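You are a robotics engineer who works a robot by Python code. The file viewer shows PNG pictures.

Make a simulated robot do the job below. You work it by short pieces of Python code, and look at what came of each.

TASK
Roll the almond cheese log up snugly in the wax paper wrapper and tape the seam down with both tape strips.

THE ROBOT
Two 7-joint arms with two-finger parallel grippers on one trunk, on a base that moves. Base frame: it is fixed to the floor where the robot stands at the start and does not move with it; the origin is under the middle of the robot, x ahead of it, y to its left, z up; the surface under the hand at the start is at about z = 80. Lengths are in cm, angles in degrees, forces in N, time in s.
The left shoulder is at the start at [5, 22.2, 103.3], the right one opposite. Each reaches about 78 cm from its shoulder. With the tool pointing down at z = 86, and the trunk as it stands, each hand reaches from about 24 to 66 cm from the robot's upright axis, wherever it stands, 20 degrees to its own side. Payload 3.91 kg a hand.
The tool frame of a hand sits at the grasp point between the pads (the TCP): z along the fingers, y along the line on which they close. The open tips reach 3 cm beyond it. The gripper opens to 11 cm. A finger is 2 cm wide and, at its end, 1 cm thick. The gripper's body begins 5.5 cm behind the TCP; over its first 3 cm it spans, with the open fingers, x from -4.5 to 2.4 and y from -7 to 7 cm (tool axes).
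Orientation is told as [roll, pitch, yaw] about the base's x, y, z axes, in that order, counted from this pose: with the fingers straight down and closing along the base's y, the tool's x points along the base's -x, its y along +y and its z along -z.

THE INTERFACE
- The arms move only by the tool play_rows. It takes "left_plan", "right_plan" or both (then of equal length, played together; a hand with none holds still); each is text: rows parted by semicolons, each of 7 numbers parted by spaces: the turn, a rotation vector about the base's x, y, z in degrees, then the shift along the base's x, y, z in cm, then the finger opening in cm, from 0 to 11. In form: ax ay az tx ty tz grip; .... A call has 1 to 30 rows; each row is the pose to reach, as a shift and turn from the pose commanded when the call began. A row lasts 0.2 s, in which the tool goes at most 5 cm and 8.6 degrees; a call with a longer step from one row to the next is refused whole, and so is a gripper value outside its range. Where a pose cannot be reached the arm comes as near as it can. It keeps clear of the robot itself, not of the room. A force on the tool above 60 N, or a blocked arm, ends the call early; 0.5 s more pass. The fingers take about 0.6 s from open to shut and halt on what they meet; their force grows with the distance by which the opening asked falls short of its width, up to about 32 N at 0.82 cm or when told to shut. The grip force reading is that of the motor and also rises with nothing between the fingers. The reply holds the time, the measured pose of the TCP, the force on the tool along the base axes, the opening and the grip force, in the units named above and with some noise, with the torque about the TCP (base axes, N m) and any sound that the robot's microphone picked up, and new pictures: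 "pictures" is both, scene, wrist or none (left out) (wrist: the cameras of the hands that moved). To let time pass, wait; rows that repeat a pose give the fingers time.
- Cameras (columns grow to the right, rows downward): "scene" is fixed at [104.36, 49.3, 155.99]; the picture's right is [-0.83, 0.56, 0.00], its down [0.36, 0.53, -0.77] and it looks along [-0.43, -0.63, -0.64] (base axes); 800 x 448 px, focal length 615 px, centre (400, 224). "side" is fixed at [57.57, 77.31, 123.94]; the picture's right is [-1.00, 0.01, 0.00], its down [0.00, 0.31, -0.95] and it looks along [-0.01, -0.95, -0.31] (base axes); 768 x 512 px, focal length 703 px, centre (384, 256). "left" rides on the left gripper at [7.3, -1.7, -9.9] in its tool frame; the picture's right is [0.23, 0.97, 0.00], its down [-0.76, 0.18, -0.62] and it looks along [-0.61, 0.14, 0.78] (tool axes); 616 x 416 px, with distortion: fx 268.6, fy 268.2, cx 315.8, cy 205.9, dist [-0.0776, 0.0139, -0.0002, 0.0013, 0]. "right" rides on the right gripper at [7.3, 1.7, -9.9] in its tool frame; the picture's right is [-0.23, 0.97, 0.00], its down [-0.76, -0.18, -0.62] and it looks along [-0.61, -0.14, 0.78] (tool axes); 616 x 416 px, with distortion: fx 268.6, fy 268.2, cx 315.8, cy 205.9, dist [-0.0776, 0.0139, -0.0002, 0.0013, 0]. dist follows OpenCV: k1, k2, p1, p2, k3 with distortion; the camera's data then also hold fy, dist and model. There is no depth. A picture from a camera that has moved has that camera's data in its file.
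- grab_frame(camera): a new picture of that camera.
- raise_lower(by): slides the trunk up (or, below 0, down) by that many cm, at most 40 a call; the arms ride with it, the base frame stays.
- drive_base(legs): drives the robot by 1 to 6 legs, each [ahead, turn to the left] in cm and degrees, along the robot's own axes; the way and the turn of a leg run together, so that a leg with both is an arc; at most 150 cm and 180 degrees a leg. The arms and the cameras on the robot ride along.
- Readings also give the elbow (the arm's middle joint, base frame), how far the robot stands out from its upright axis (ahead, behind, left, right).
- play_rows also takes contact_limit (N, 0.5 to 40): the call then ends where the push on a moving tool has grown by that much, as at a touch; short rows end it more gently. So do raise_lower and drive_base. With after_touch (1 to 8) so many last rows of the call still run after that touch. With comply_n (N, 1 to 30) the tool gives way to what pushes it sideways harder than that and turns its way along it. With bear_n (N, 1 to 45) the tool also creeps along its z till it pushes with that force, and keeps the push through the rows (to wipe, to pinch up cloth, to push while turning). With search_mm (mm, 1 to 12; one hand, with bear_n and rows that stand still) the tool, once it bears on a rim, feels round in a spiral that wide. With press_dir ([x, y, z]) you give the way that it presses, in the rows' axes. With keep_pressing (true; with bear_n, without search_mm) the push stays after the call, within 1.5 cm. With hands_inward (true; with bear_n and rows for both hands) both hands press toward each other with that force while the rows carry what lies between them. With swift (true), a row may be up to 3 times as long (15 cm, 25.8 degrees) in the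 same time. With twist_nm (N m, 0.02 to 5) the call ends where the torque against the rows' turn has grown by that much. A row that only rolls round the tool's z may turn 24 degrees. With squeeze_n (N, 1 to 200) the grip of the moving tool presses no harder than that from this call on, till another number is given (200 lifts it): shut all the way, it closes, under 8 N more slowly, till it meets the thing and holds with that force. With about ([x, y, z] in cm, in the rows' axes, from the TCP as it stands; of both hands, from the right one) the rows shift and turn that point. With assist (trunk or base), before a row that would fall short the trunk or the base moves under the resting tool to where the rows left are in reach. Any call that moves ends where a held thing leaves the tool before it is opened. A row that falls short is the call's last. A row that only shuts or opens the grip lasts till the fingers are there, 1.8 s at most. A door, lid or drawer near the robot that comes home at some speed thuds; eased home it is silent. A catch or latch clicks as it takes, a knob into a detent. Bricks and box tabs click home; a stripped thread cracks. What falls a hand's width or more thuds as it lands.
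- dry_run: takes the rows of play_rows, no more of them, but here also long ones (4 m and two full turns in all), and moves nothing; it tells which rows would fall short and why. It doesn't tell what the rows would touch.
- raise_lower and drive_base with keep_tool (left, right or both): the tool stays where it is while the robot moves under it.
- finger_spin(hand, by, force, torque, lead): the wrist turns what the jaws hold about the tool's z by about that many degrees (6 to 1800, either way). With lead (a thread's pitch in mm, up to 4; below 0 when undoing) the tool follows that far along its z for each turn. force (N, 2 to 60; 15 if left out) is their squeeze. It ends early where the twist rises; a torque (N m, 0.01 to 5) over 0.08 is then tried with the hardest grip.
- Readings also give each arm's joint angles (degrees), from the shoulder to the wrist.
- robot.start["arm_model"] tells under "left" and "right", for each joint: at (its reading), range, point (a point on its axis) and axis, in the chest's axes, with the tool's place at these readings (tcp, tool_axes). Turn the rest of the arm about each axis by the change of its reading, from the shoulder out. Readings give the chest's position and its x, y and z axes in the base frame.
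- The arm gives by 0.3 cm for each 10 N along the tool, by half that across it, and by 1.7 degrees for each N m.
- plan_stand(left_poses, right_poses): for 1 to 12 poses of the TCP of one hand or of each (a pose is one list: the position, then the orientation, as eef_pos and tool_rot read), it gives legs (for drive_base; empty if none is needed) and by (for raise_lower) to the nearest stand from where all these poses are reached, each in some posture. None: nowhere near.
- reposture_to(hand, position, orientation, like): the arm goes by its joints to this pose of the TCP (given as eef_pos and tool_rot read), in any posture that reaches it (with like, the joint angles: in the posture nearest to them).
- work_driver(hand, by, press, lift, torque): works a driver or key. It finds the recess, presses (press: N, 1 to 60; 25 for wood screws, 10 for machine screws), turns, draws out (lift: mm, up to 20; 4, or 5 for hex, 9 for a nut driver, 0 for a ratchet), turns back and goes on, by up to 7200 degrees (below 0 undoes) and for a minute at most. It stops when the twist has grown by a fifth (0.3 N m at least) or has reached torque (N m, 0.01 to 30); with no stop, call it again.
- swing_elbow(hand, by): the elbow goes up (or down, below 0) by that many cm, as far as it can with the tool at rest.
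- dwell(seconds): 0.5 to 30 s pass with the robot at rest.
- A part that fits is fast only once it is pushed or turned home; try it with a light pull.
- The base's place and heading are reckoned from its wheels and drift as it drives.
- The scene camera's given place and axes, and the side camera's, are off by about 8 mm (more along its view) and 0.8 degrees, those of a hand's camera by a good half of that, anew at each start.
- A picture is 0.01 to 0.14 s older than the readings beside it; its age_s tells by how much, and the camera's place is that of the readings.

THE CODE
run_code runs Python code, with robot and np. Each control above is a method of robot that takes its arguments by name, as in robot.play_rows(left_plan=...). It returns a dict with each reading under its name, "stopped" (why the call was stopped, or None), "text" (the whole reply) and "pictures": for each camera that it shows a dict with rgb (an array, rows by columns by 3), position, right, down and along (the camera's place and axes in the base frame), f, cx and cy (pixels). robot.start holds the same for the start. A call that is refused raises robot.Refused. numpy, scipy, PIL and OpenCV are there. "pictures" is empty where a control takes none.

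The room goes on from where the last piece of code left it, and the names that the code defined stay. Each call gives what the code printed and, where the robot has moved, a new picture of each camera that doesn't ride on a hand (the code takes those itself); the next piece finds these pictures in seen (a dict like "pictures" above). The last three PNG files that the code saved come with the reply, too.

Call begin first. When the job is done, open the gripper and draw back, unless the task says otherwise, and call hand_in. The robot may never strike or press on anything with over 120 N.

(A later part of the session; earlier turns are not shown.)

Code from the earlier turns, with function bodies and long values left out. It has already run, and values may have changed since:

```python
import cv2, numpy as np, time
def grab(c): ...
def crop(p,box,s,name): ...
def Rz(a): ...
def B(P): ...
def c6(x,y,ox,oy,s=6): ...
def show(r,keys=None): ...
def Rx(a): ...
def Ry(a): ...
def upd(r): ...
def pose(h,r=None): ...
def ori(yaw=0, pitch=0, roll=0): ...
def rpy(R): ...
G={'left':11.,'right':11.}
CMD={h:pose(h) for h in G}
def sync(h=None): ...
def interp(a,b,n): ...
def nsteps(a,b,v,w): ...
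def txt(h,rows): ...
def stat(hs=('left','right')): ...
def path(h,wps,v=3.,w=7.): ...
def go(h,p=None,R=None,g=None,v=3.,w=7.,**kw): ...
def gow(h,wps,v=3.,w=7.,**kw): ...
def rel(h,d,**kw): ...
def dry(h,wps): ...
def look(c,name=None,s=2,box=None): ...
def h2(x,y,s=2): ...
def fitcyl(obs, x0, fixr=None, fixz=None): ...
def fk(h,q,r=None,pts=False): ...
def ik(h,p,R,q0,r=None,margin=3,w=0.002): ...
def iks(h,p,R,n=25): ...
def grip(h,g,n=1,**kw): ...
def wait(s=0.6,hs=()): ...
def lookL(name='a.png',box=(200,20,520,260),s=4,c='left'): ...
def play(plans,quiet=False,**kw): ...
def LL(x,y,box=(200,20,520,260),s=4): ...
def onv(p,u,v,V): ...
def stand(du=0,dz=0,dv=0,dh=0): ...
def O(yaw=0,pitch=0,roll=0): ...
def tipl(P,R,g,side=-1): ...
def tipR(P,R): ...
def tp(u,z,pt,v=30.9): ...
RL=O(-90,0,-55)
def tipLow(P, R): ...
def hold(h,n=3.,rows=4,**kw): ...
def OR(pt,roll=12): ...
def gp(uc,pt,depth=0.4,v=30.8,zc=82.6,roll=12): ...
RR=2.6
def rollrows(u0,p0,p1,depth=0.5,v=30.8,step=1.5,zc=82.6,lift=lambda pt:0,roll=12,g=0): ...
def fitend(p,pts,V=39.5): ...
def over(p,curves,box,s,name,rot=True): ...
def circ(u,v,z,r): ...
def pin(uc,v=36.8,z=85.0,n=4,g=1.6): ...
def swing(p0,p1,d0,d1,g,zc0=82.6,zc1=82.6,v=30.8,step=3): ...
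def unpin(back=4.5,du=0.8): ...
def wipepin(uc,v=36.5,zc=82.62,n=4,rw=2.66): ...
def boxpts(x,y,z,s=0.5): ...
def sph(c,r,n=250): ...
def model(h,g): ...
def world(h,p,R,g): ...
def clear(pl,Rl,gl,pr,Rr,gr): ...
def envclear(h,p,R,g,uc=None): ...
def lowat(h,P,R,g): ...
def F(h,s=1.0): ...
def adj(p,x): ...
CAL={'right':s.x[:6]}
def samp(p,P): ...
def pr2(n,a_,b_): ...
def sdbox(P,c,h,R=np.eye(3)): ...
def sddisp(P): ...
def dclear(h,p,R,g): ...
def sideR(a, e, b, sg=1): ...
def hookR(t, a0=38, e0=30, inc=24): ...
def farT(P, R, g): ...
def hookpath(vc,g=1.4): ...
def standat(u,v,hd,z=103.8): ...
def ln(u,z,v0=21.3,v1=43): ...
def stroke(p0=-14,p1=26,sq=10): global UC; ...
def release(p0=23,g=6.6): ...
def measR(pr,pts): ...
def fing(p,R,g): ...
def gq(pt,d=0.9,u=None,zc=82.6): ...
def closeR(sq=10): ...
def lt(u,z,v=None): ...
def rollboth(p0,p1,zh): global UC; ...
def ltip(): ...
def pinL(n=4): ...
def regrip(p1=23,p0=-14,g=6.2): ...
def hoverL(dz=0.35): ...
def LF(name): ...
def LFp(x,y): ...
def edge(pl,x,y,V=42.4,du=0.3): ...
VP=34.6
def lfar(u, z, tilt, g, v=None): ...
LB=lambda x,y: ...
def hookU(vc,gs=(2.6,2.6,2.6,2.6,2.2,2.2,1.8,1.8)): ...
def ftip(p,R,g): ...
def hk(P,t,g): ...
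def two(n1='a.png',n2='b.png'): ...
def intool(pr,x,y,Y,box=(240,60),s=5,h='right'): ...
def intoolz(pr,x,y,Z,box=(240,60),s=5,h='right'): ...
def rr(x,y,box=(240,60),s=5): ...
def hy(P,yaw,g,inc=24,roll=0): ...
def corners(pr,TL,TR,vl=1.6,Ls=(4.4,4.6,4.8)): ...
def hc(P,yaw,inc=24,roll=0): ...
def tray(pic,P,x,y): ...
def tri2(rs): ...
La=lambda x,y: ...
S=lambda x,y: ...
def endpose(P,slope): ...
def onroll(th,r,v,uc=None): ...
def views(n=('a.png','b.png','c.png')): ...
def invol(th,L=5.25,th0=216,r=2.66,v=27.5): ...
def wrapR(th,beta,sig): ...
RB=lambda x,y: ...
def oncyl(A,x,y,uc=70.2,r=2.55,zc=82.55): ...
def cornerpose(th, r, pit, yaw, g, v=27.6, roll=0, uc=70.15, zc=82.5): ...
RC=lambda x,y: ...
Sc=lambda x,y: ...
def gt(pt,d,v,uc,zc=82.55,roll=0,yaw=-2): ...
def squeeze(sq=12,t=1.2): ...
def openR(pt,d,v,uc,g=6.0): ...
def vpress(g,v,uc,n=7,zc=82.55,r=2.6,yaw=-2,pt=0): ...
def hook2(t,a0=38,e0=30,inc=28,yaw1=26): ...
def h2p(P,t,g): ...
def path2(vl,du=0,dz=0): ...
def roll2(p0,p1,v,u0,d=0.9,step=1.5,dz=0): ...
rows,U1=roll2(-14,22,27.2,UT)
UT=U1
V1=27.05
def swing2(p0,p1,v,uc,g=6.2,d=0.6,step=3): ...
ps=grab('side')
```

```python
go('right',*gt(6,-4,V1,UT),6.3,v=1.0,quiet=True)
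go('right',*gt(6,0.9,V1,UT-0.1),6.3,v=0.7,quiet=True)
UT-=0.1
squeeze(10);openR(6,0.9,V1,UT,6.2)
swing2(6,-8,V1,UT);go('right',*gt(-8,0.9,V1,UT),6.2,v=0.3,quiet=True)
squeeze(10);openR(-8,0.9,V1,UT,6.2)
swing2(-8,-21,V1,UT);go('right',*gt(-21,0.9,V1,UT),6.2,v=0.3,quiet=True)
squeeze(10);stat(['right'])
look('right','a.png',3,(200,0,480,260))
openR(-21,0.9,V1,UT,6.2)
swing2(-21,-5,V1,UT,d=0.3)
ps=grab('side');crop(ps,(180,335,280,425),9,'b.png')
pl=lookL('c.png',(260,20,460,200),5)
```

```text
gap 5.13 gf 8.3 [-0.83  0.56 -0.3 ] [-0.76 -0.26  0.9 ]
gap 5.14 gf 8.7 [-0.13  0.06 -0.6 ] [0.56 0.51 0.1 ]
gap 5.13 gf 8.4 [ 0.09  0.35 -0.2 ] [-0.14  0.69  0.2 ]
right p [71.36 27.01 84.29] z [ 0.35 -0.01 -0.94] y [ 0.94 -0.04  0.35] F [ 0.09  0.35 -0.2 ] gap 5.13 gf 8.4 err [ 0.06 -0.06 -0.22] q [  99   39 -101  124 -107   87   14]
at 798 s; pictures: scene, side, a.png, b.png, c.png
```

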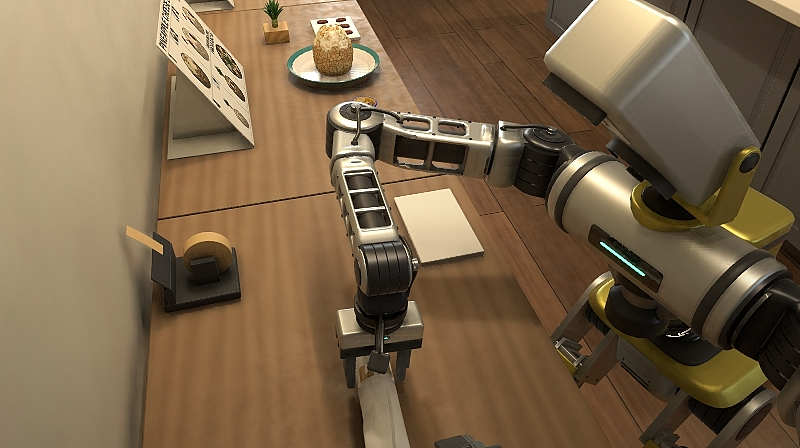

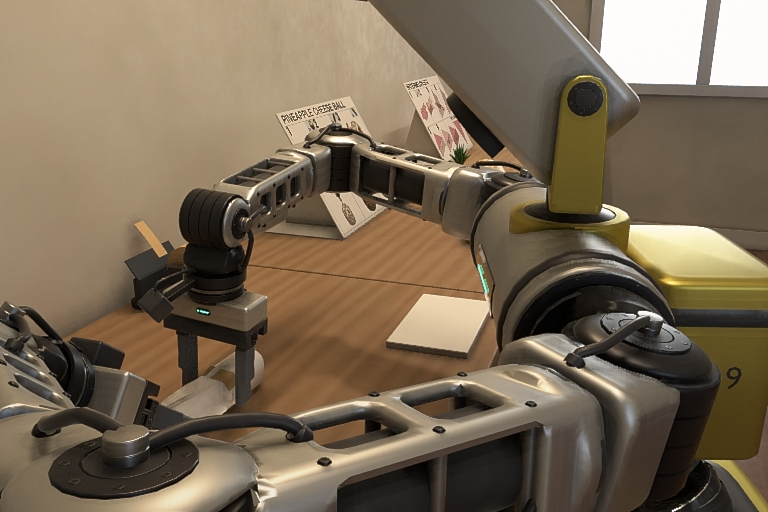

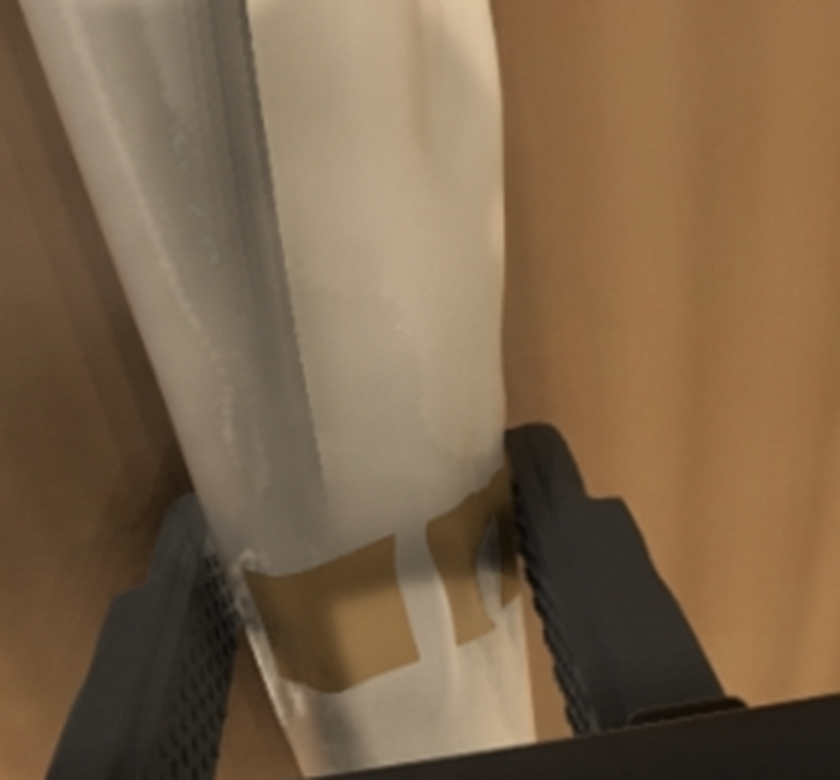

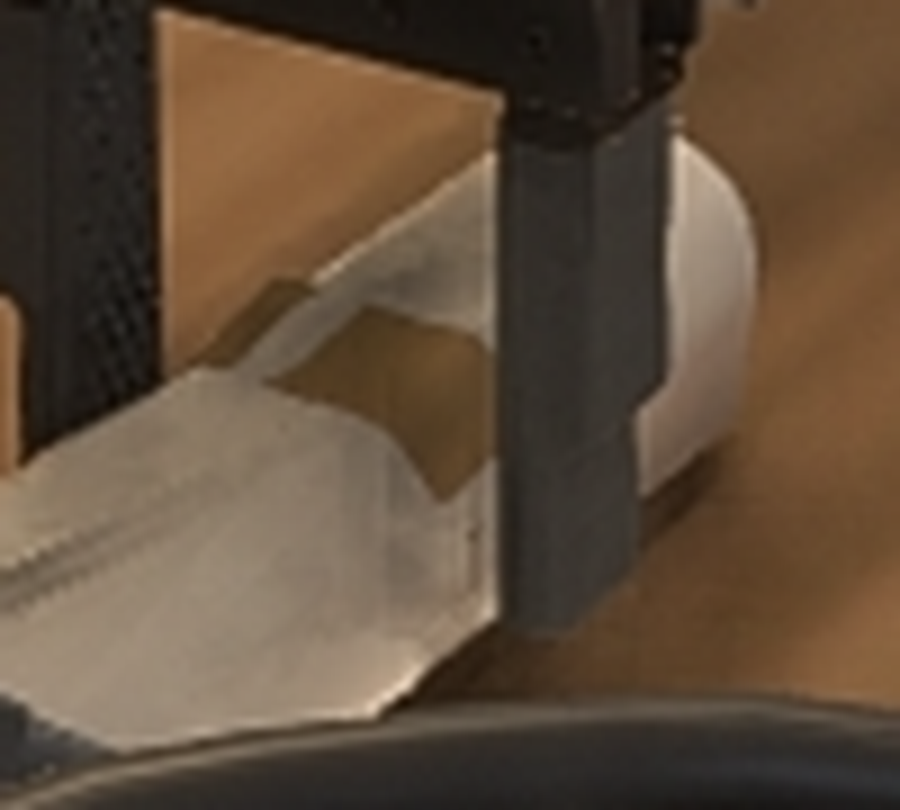

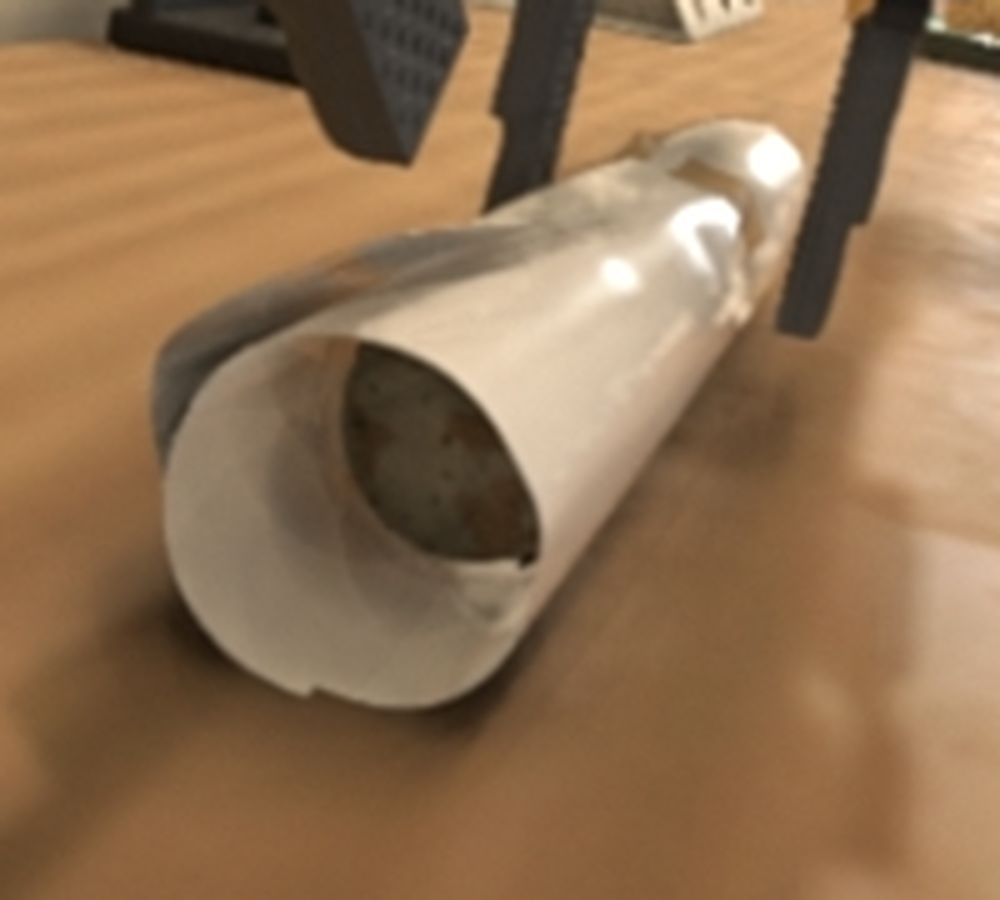

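```python
def gl(tilt,vt,uc,dz=-0.65,back=0,roll=-55,yaw=-2):
    R=Rz(yaw)@ori(-90,tilt,roll);tip=np.array([uc,vt,82.55])+Rz(yaw)@Ry(tilt)@np.array([0,0,dz])
    return tip-(3+back)*R[:,2],R
for tl in (0,-12,-20):
    p,R=gl(tl,37.3,72.3);Fp,Bd=world('left',p,R,6.4);print(tl,p.round(2),Fp[:,2].min().round(2),Bd[:,2].min().round(2),Fp[:,1].min().round(2))
    q,e=ik('left',B(p),B(R.T).T if False else None or R,[99,42,-101,96,-39,60,111]) if False else (None,None)
dry('left',[gl(-12,37.3,72.3,back=3),gl(-12,37.3,72.3)])
go('right',*gt(-5,-5,V1,UT),6.2,v=1,quiet=True)
go('right',[71.5,29,93],ori(-90,-3,5),6.2,v=2)
pr=look('right','a.png',3,(220,0,460,260))
A=adj(pr,CAL['right'])
cur=[]
for v in (24,27,31,35,38.7,42.4):
    cur.append((np.array([[72.05+0.035*(v-27)-2.6*np.sin(a),v,82.55-2.6*np.cos(a)] for a in np.radians(np.arange(80,281,10))]),'red'))
over(A,cur,(220,0,460,260),4,'a.png',rot=False)
pl=grab('left');Al=adj(pl,CAL['left']) if 'left' in CAL else pl
cur=[(np.array([[72.05+0.035*(v-27)-2.6*np.sin(a),v,82.55-2.6*np.cos(a)] for a in np.radians(np.arange(0,361,10))]),'red') for v in (38.7,42.4)]
over(Al,cur,(260,20,460,200),5,'b.png')
```

```text
0 [72.39 39.76 83.62] 81.08 80.85 36.58
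-12 [72.16 39.76 83.6 ] 80.24 80.43 36.58
-20 [72.02 39.77 83.56] 79.73 80.15 36.59
every row is in reach
right p [71.35 28.87 92.92] z [ 0.05  0.09 -1.  ] y [ 1.   -0.    0.05] F [ 0.73 -0.27  0.5 ] gap 6.22 gf 0.0 err [-0.15 -0.13 -0.08] q [105  39 -89 109 -78  91  -3]
at 800 s; pictures: scene, side, a.png, b.png
```

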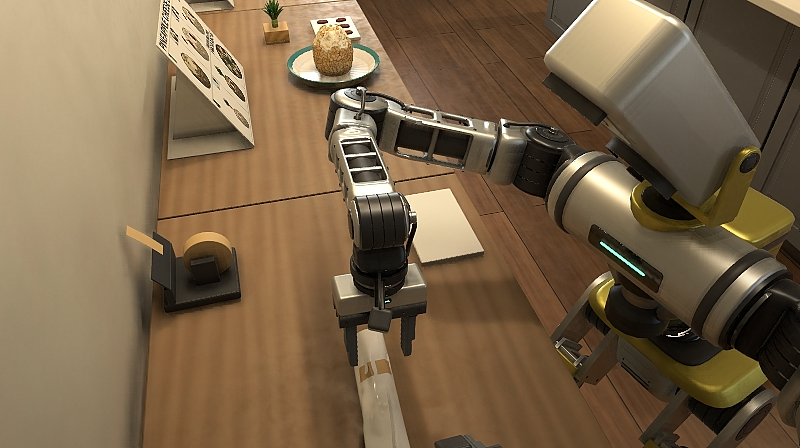

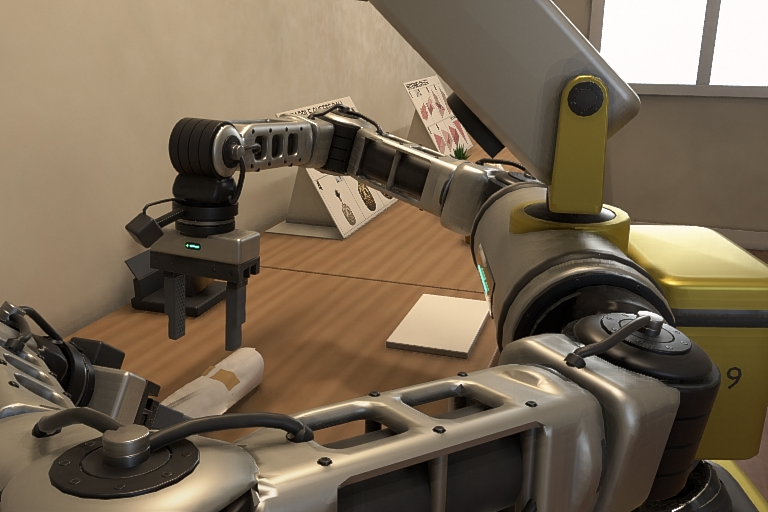

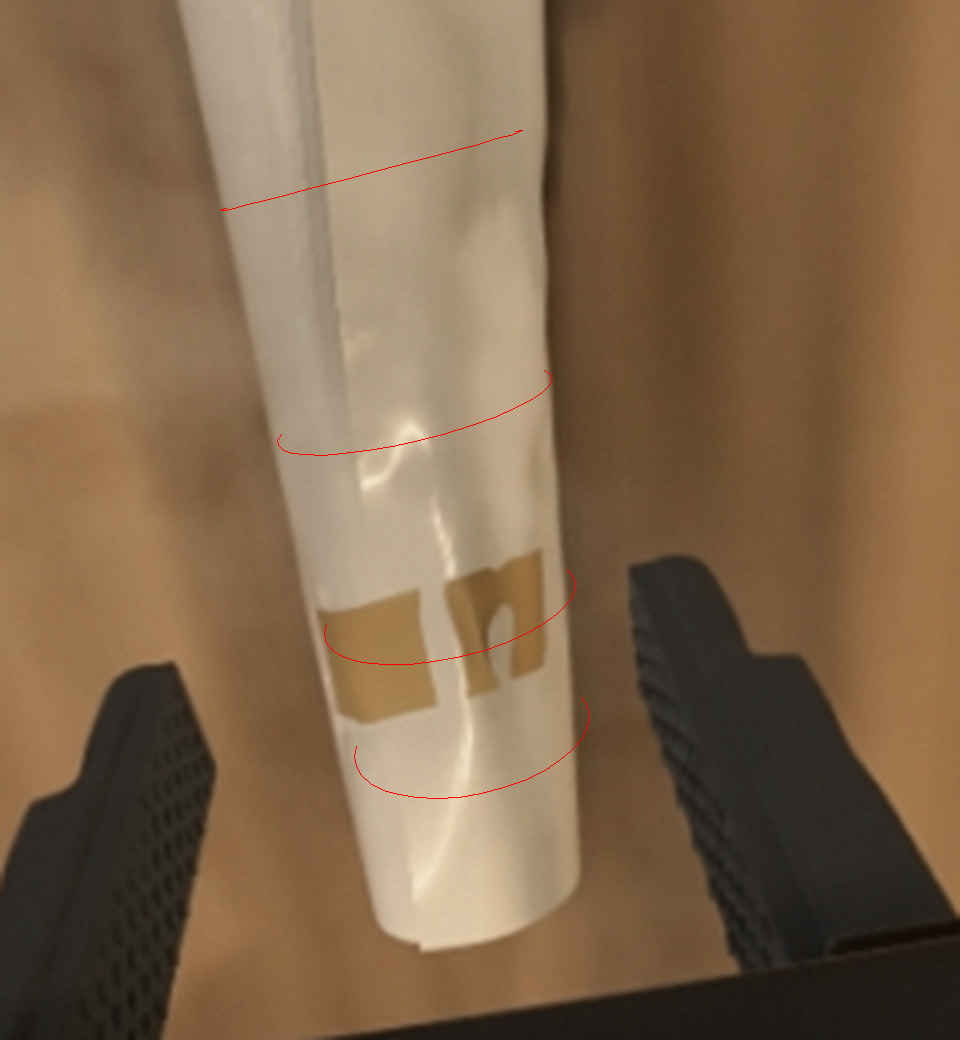

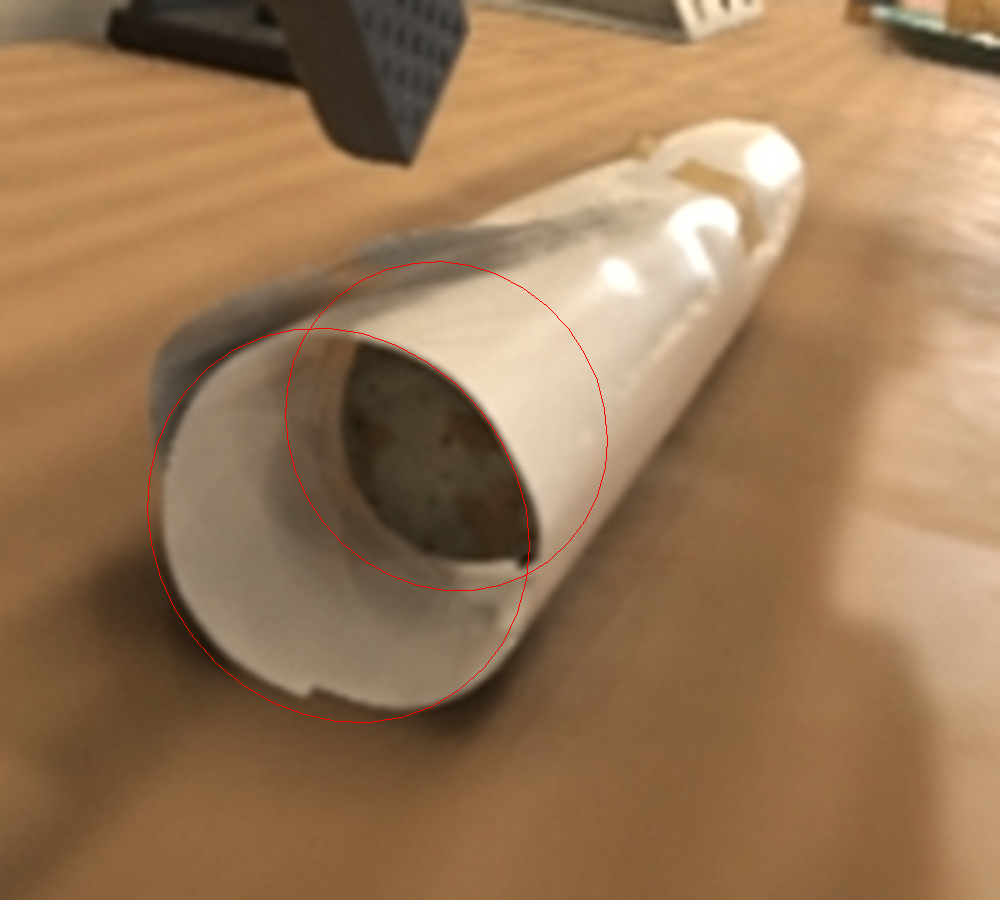

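```python
LG=dict(tilt=-8,vt=37.4,uc=72.3,roll=-50)
def glp(back=0,**k):
    a=dict(LG);a.update(k);return gl(a['tilt'],a['vt'],a['uc'],back=back,roll=a['roll'],dz=a.get('dz',-0.6))
p,R=glp();Fp,Bd=world('left',p,R,7);print(Fp[:,2].min().round(2),Bd[:,2].min().round(2),Fp[:,1].min().round(2),clear(p,R,7,*CMD['right'],6.2))
gow('left',[(*glp(7),7.2)],v=1.5,quiet=True)
gow('left',[(*glp(0),7.2)],v=0.8,contact_limit=4)
lookL('b.png',(200,40,460,260),4)
look('right','a.png',3,(160,0,460,260))
```

```text
80.57 82.02 36.6 9.48
left p [72.09 39.42 83.86] z [ 0.06 -0.76 -0.64] y [ 0.99 -0.04  0.14] F [-0.41 -0.35 -0.7 ] gap 7.23 gf 0.0 err [-0.1  -0.28 -0.01] q [  91   30 -102   90  -44   47  104]
at 804 s; pictures: scene, side, b.png, a.png
```

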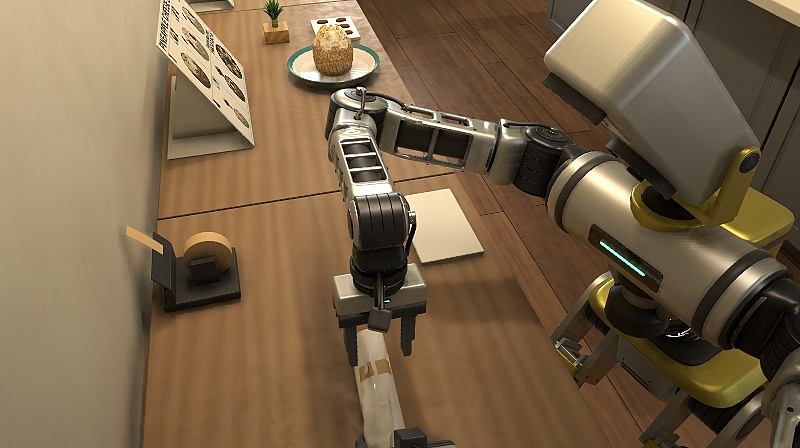

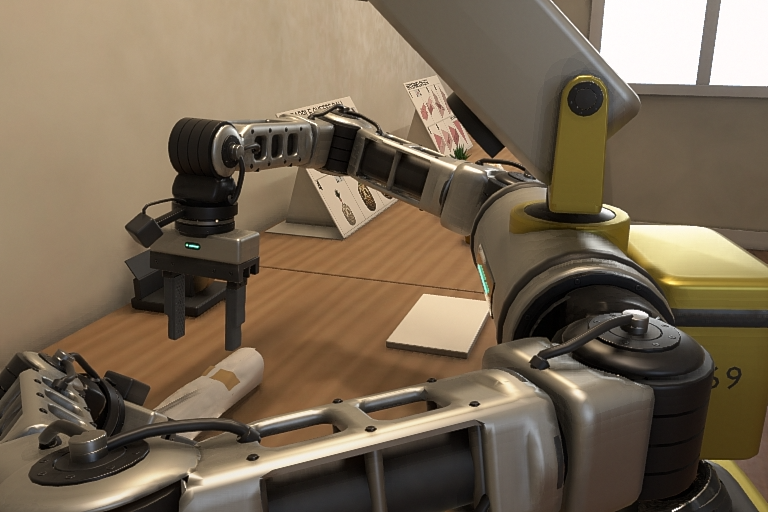

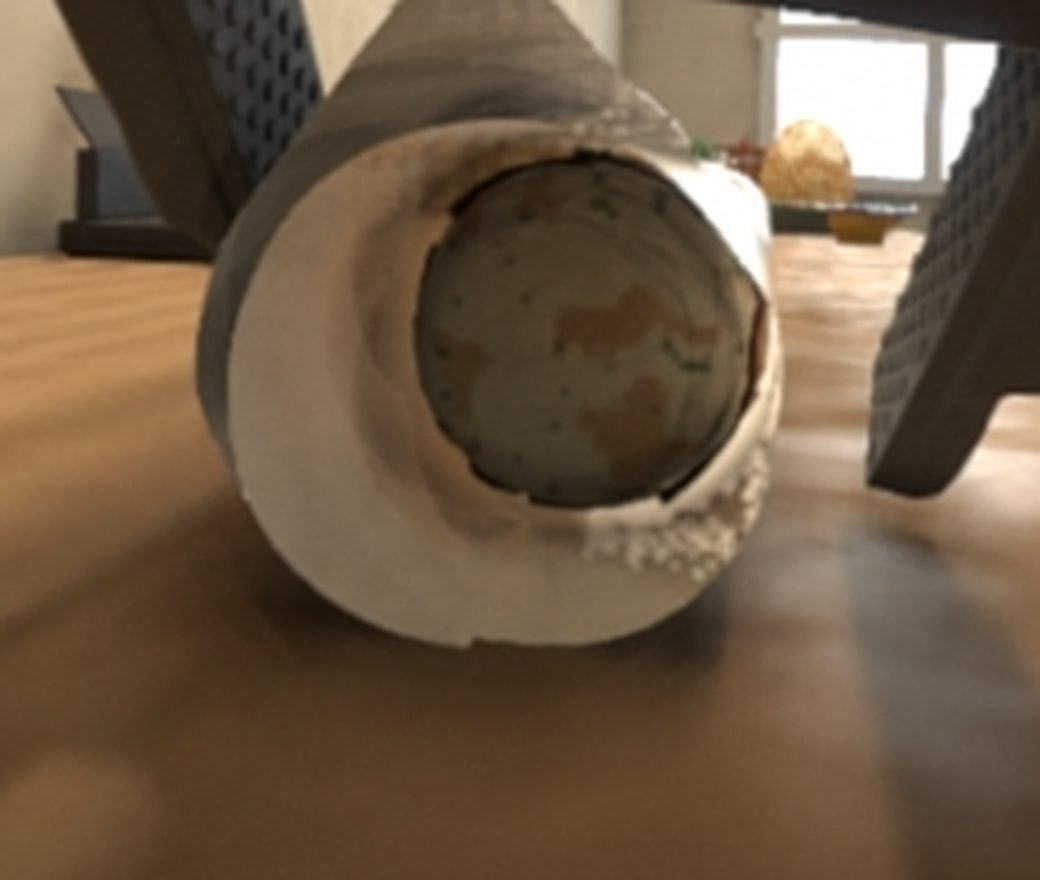

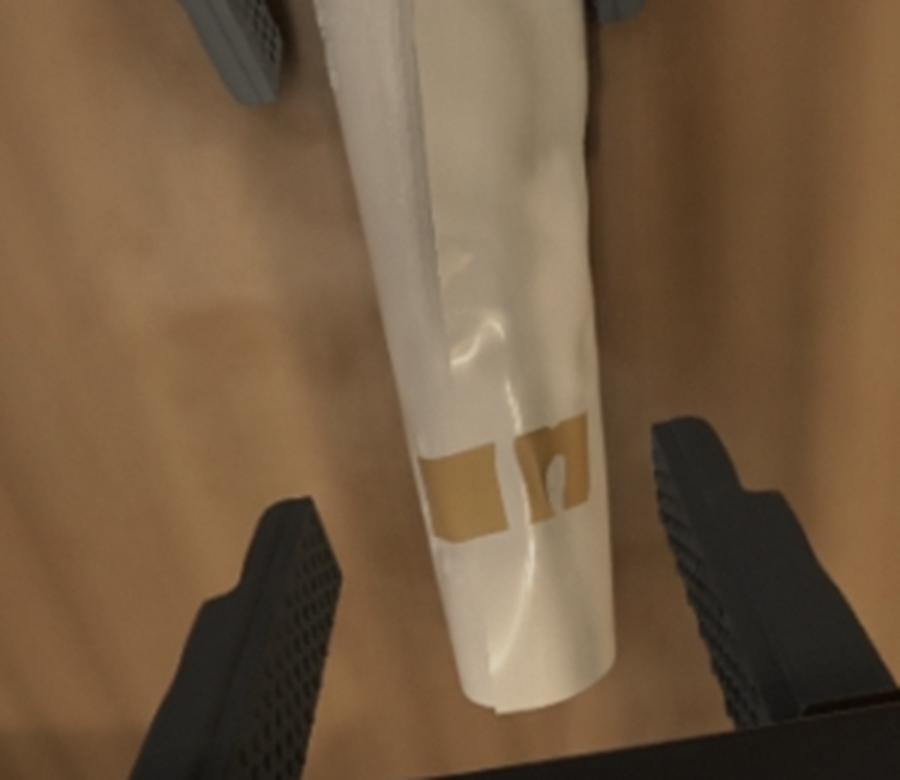

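```python
pl=lookL('b.png',(160,20,500,340),3)
go('right',[71.5,30,94],ori(-90,-3,-12),6.2,v=2,quiet=True) if clear(*CMD['left'],7.2,np.array([71.5,30,94.]),ori(-90,-3,-12),6.2)>3 else None
look('right','a.png',3,(160,0,460,260))
ps=grab('side');crop(ps,(110,335,280,445),6,'c.png')
```

```text
at 805 s; pictures: scene, side, b.png, a.png, c.png
```

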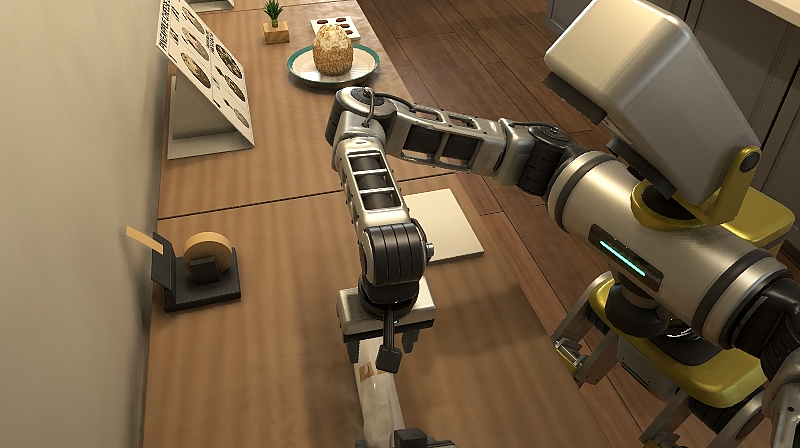

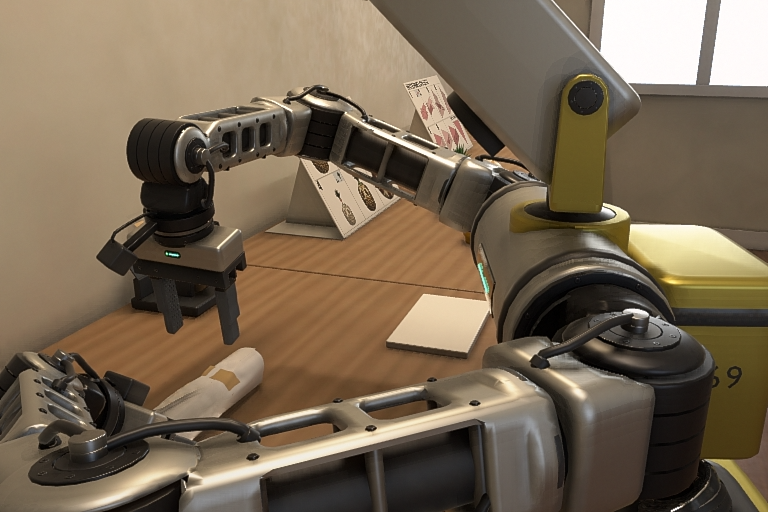

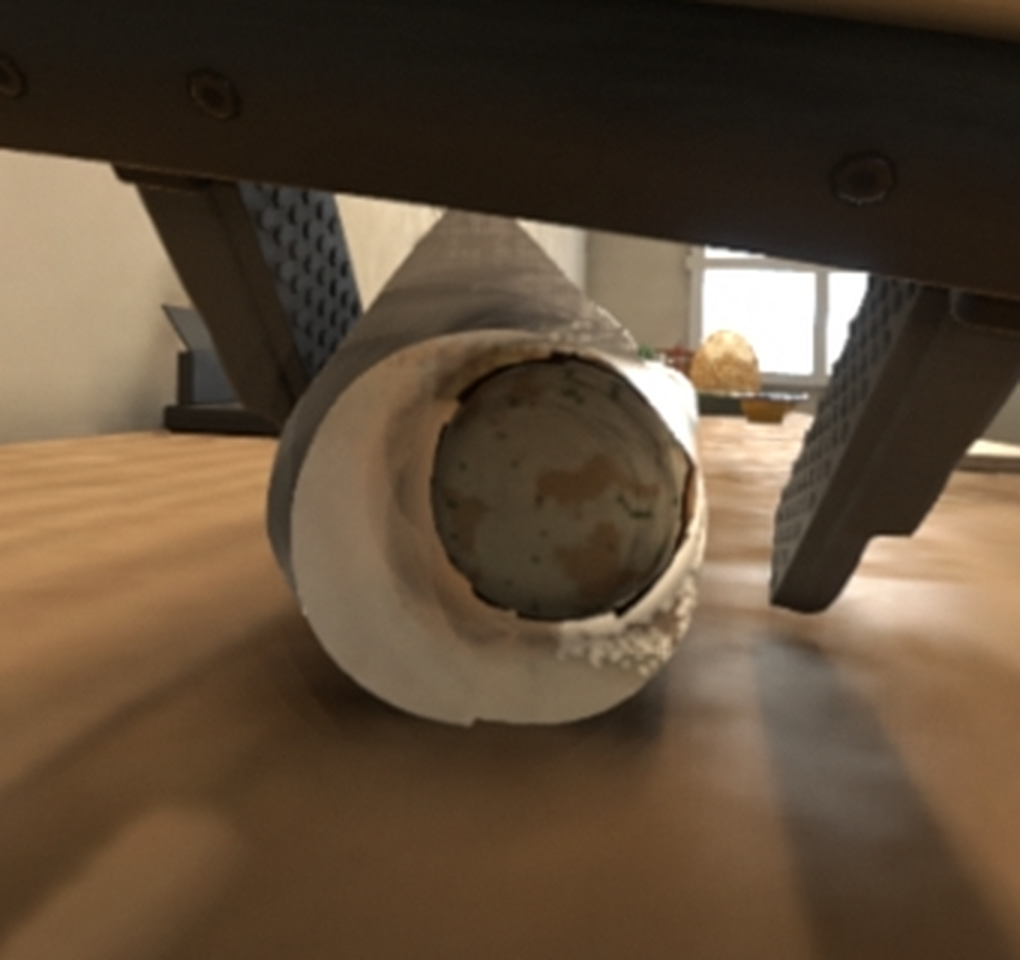

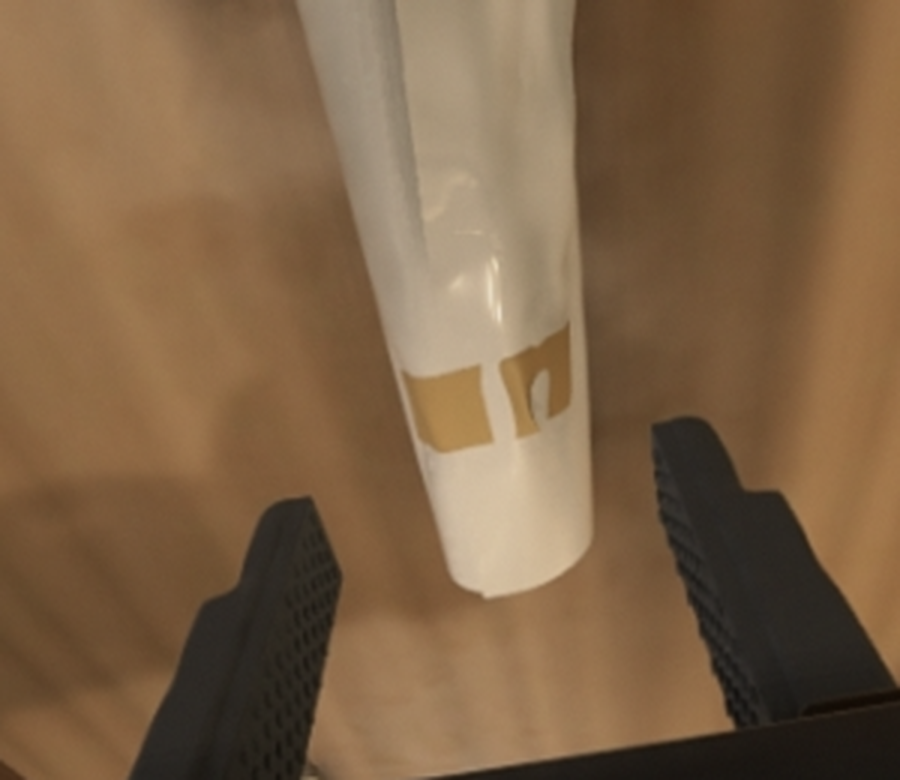

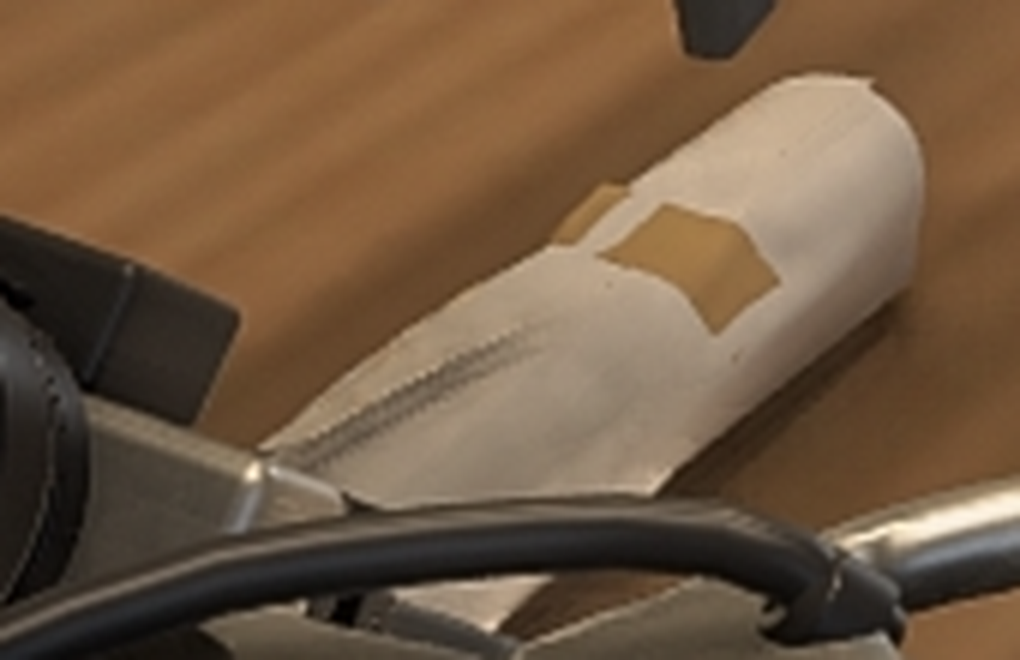

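```python
go('right',[71.5,31,93],ori(-90,-3,8),6.2,v=2,quiet=True)
grip('left',6.2,2,squeeze_n=8,quiet=True);grip('left',5.7,2,squeeze_n=8,quiet=True)
print(F('left'))
pl=lookL('c.png',(200,40,460,300),3)
grip('left',0,3,squeeze_n=8,quiet=True);wait(1.0,['left'])
pl=lookL('b.png',(200,40,460,300),4)
look('right','a.png',3,(160,0,460,260))
```

```text
[ 0.64 -0.31  0.6 ]
left p [72.16 39.59 83.67] z [ 0.06 -0.76 -0.64] y [ 0.99 -0.04  0.14] F [-0.38  0.18 -0.7 ] gap 5.14 gf 8.7 err [-0.03 -0.12 -0.2 ] q [  91   30 -102   90  -44   47  104]
at 812 s; pictures: scene, side, c.png, b.png, a.png
```

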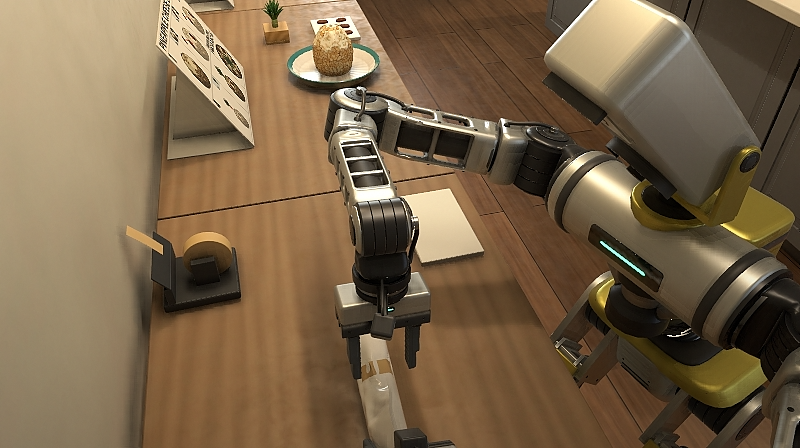

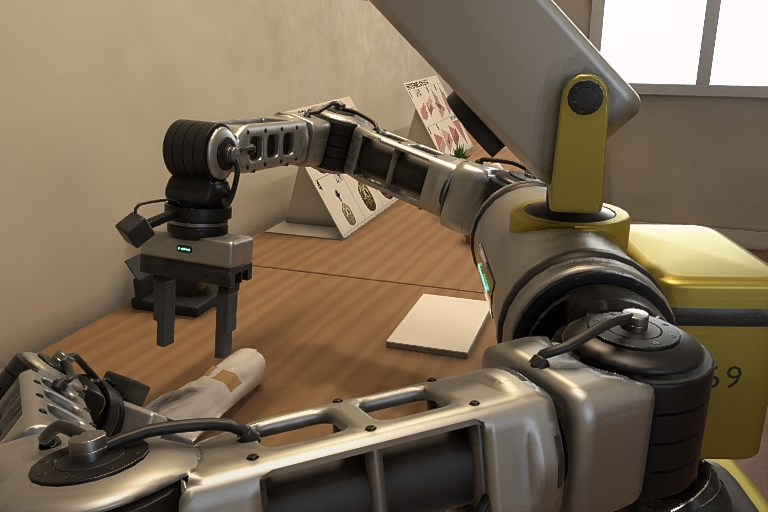

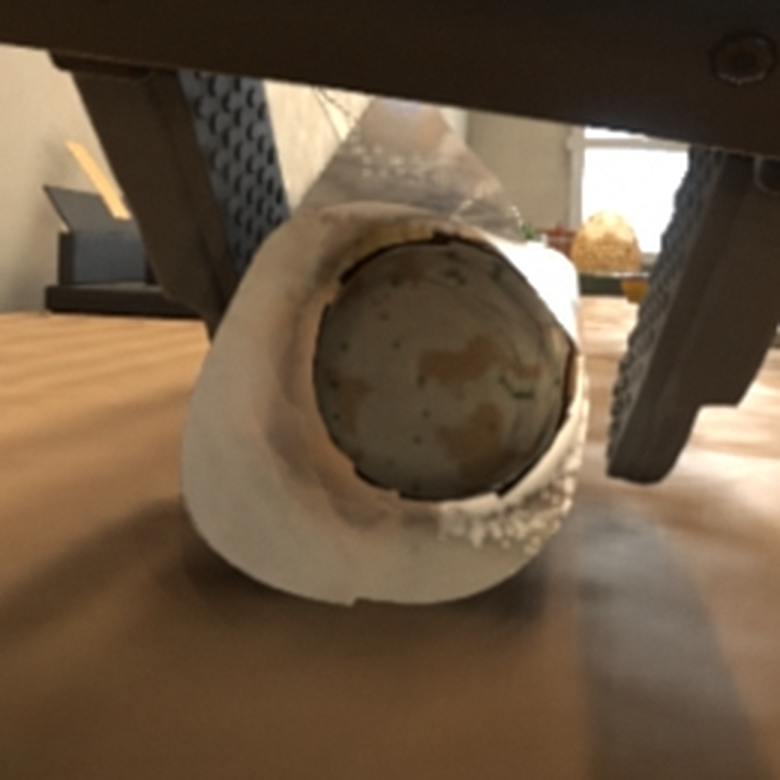

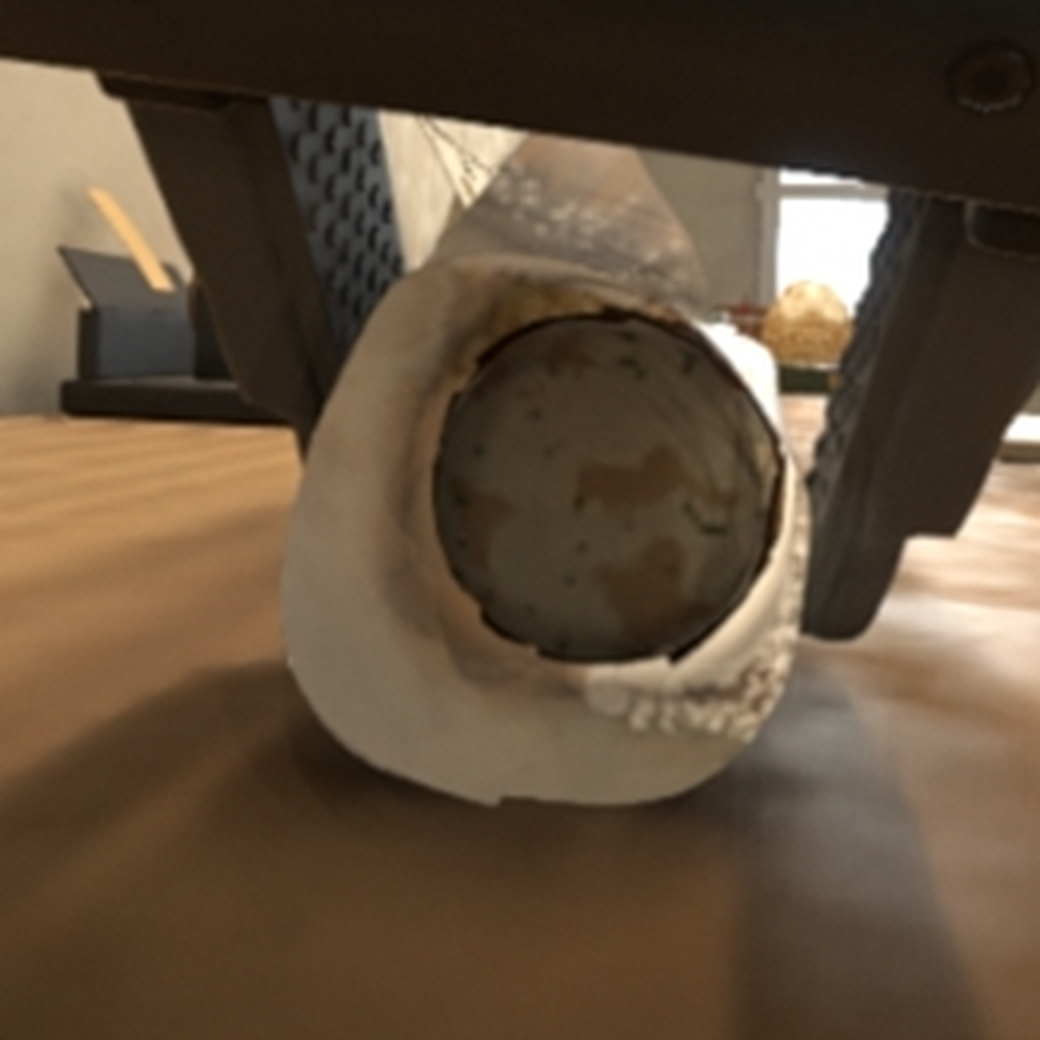

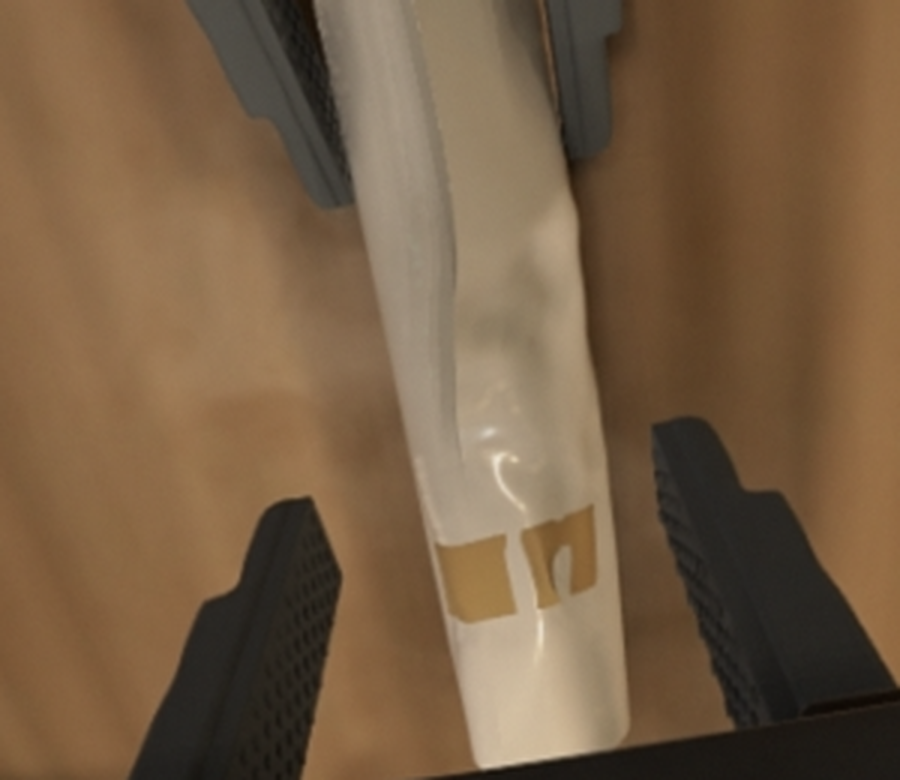

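```python
V2=34.8;U2=72.25
def tipon(th,r,pt,v=None,uc=None,g=0,yaw=-2,roll=0,zc=82.55):
    v=V2 if v is None else v;uc=U2 if uc is None else uc
    R=Rz(yaw)@ori(-90,pt,roll);a=np.radians(th);X=np.array([uc,v,zc])+Rz(yaw)@np.array([-r*np.sin(a),0,-r*np.cos(a)])
    y0=-1.0*np.tanh((th-180-pt)/8.)
    return X-R@np.array([0,y0,3]),R,g
def ptof(th): return float(np.clip(0.6*(th-180),-24,32))
W=[tipon(th,2.7,ptof(th)) for th in range(245,134,-5)]
print([clear(*CMD['left'],5.14,*w) for w in W[::3]])
dry('right',[w[:2] for w in W[::3]])
go('right',[76,33,93],ori(-90,20,0),0,v=1.5,squeeze_n=12,quiet=True)
go('right',*tipon(250,4.2,32),v=1.0,quiet=True)
go('right',*tipon(245,2.9,32),v=0.3)
def two2():
    pr=look('right','a.png',4,(220,20,460,260));pl=lookL('b.png',(200,40,460,300),4)
    ps=grab('side');crop(ps,(130,335,280,445),7,'c.png');return pr,pl,ps
two2();
```

```text
[np.float64(0.97), np.float64(1.01), np.float64(1.29), np.float64(1.86), np.float64(2.43), np.float64(2.8), np.float64(2.3), np.float64(1.85)]
every row is in reach
right p [77.14 34.61 85.46] z [-0.54  0.02 -0.84] y [ 0.84 -0.03 -0.54] F [-0.09 -0.35 -1.1 ] gap 0.0 gf 1.5 err [-0.18 -0.01 -0.33] q [ 90  15 -92  54 -61 106 -29]
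at 817 s; pictures: scene, side, a.png, b.png, c.png
```

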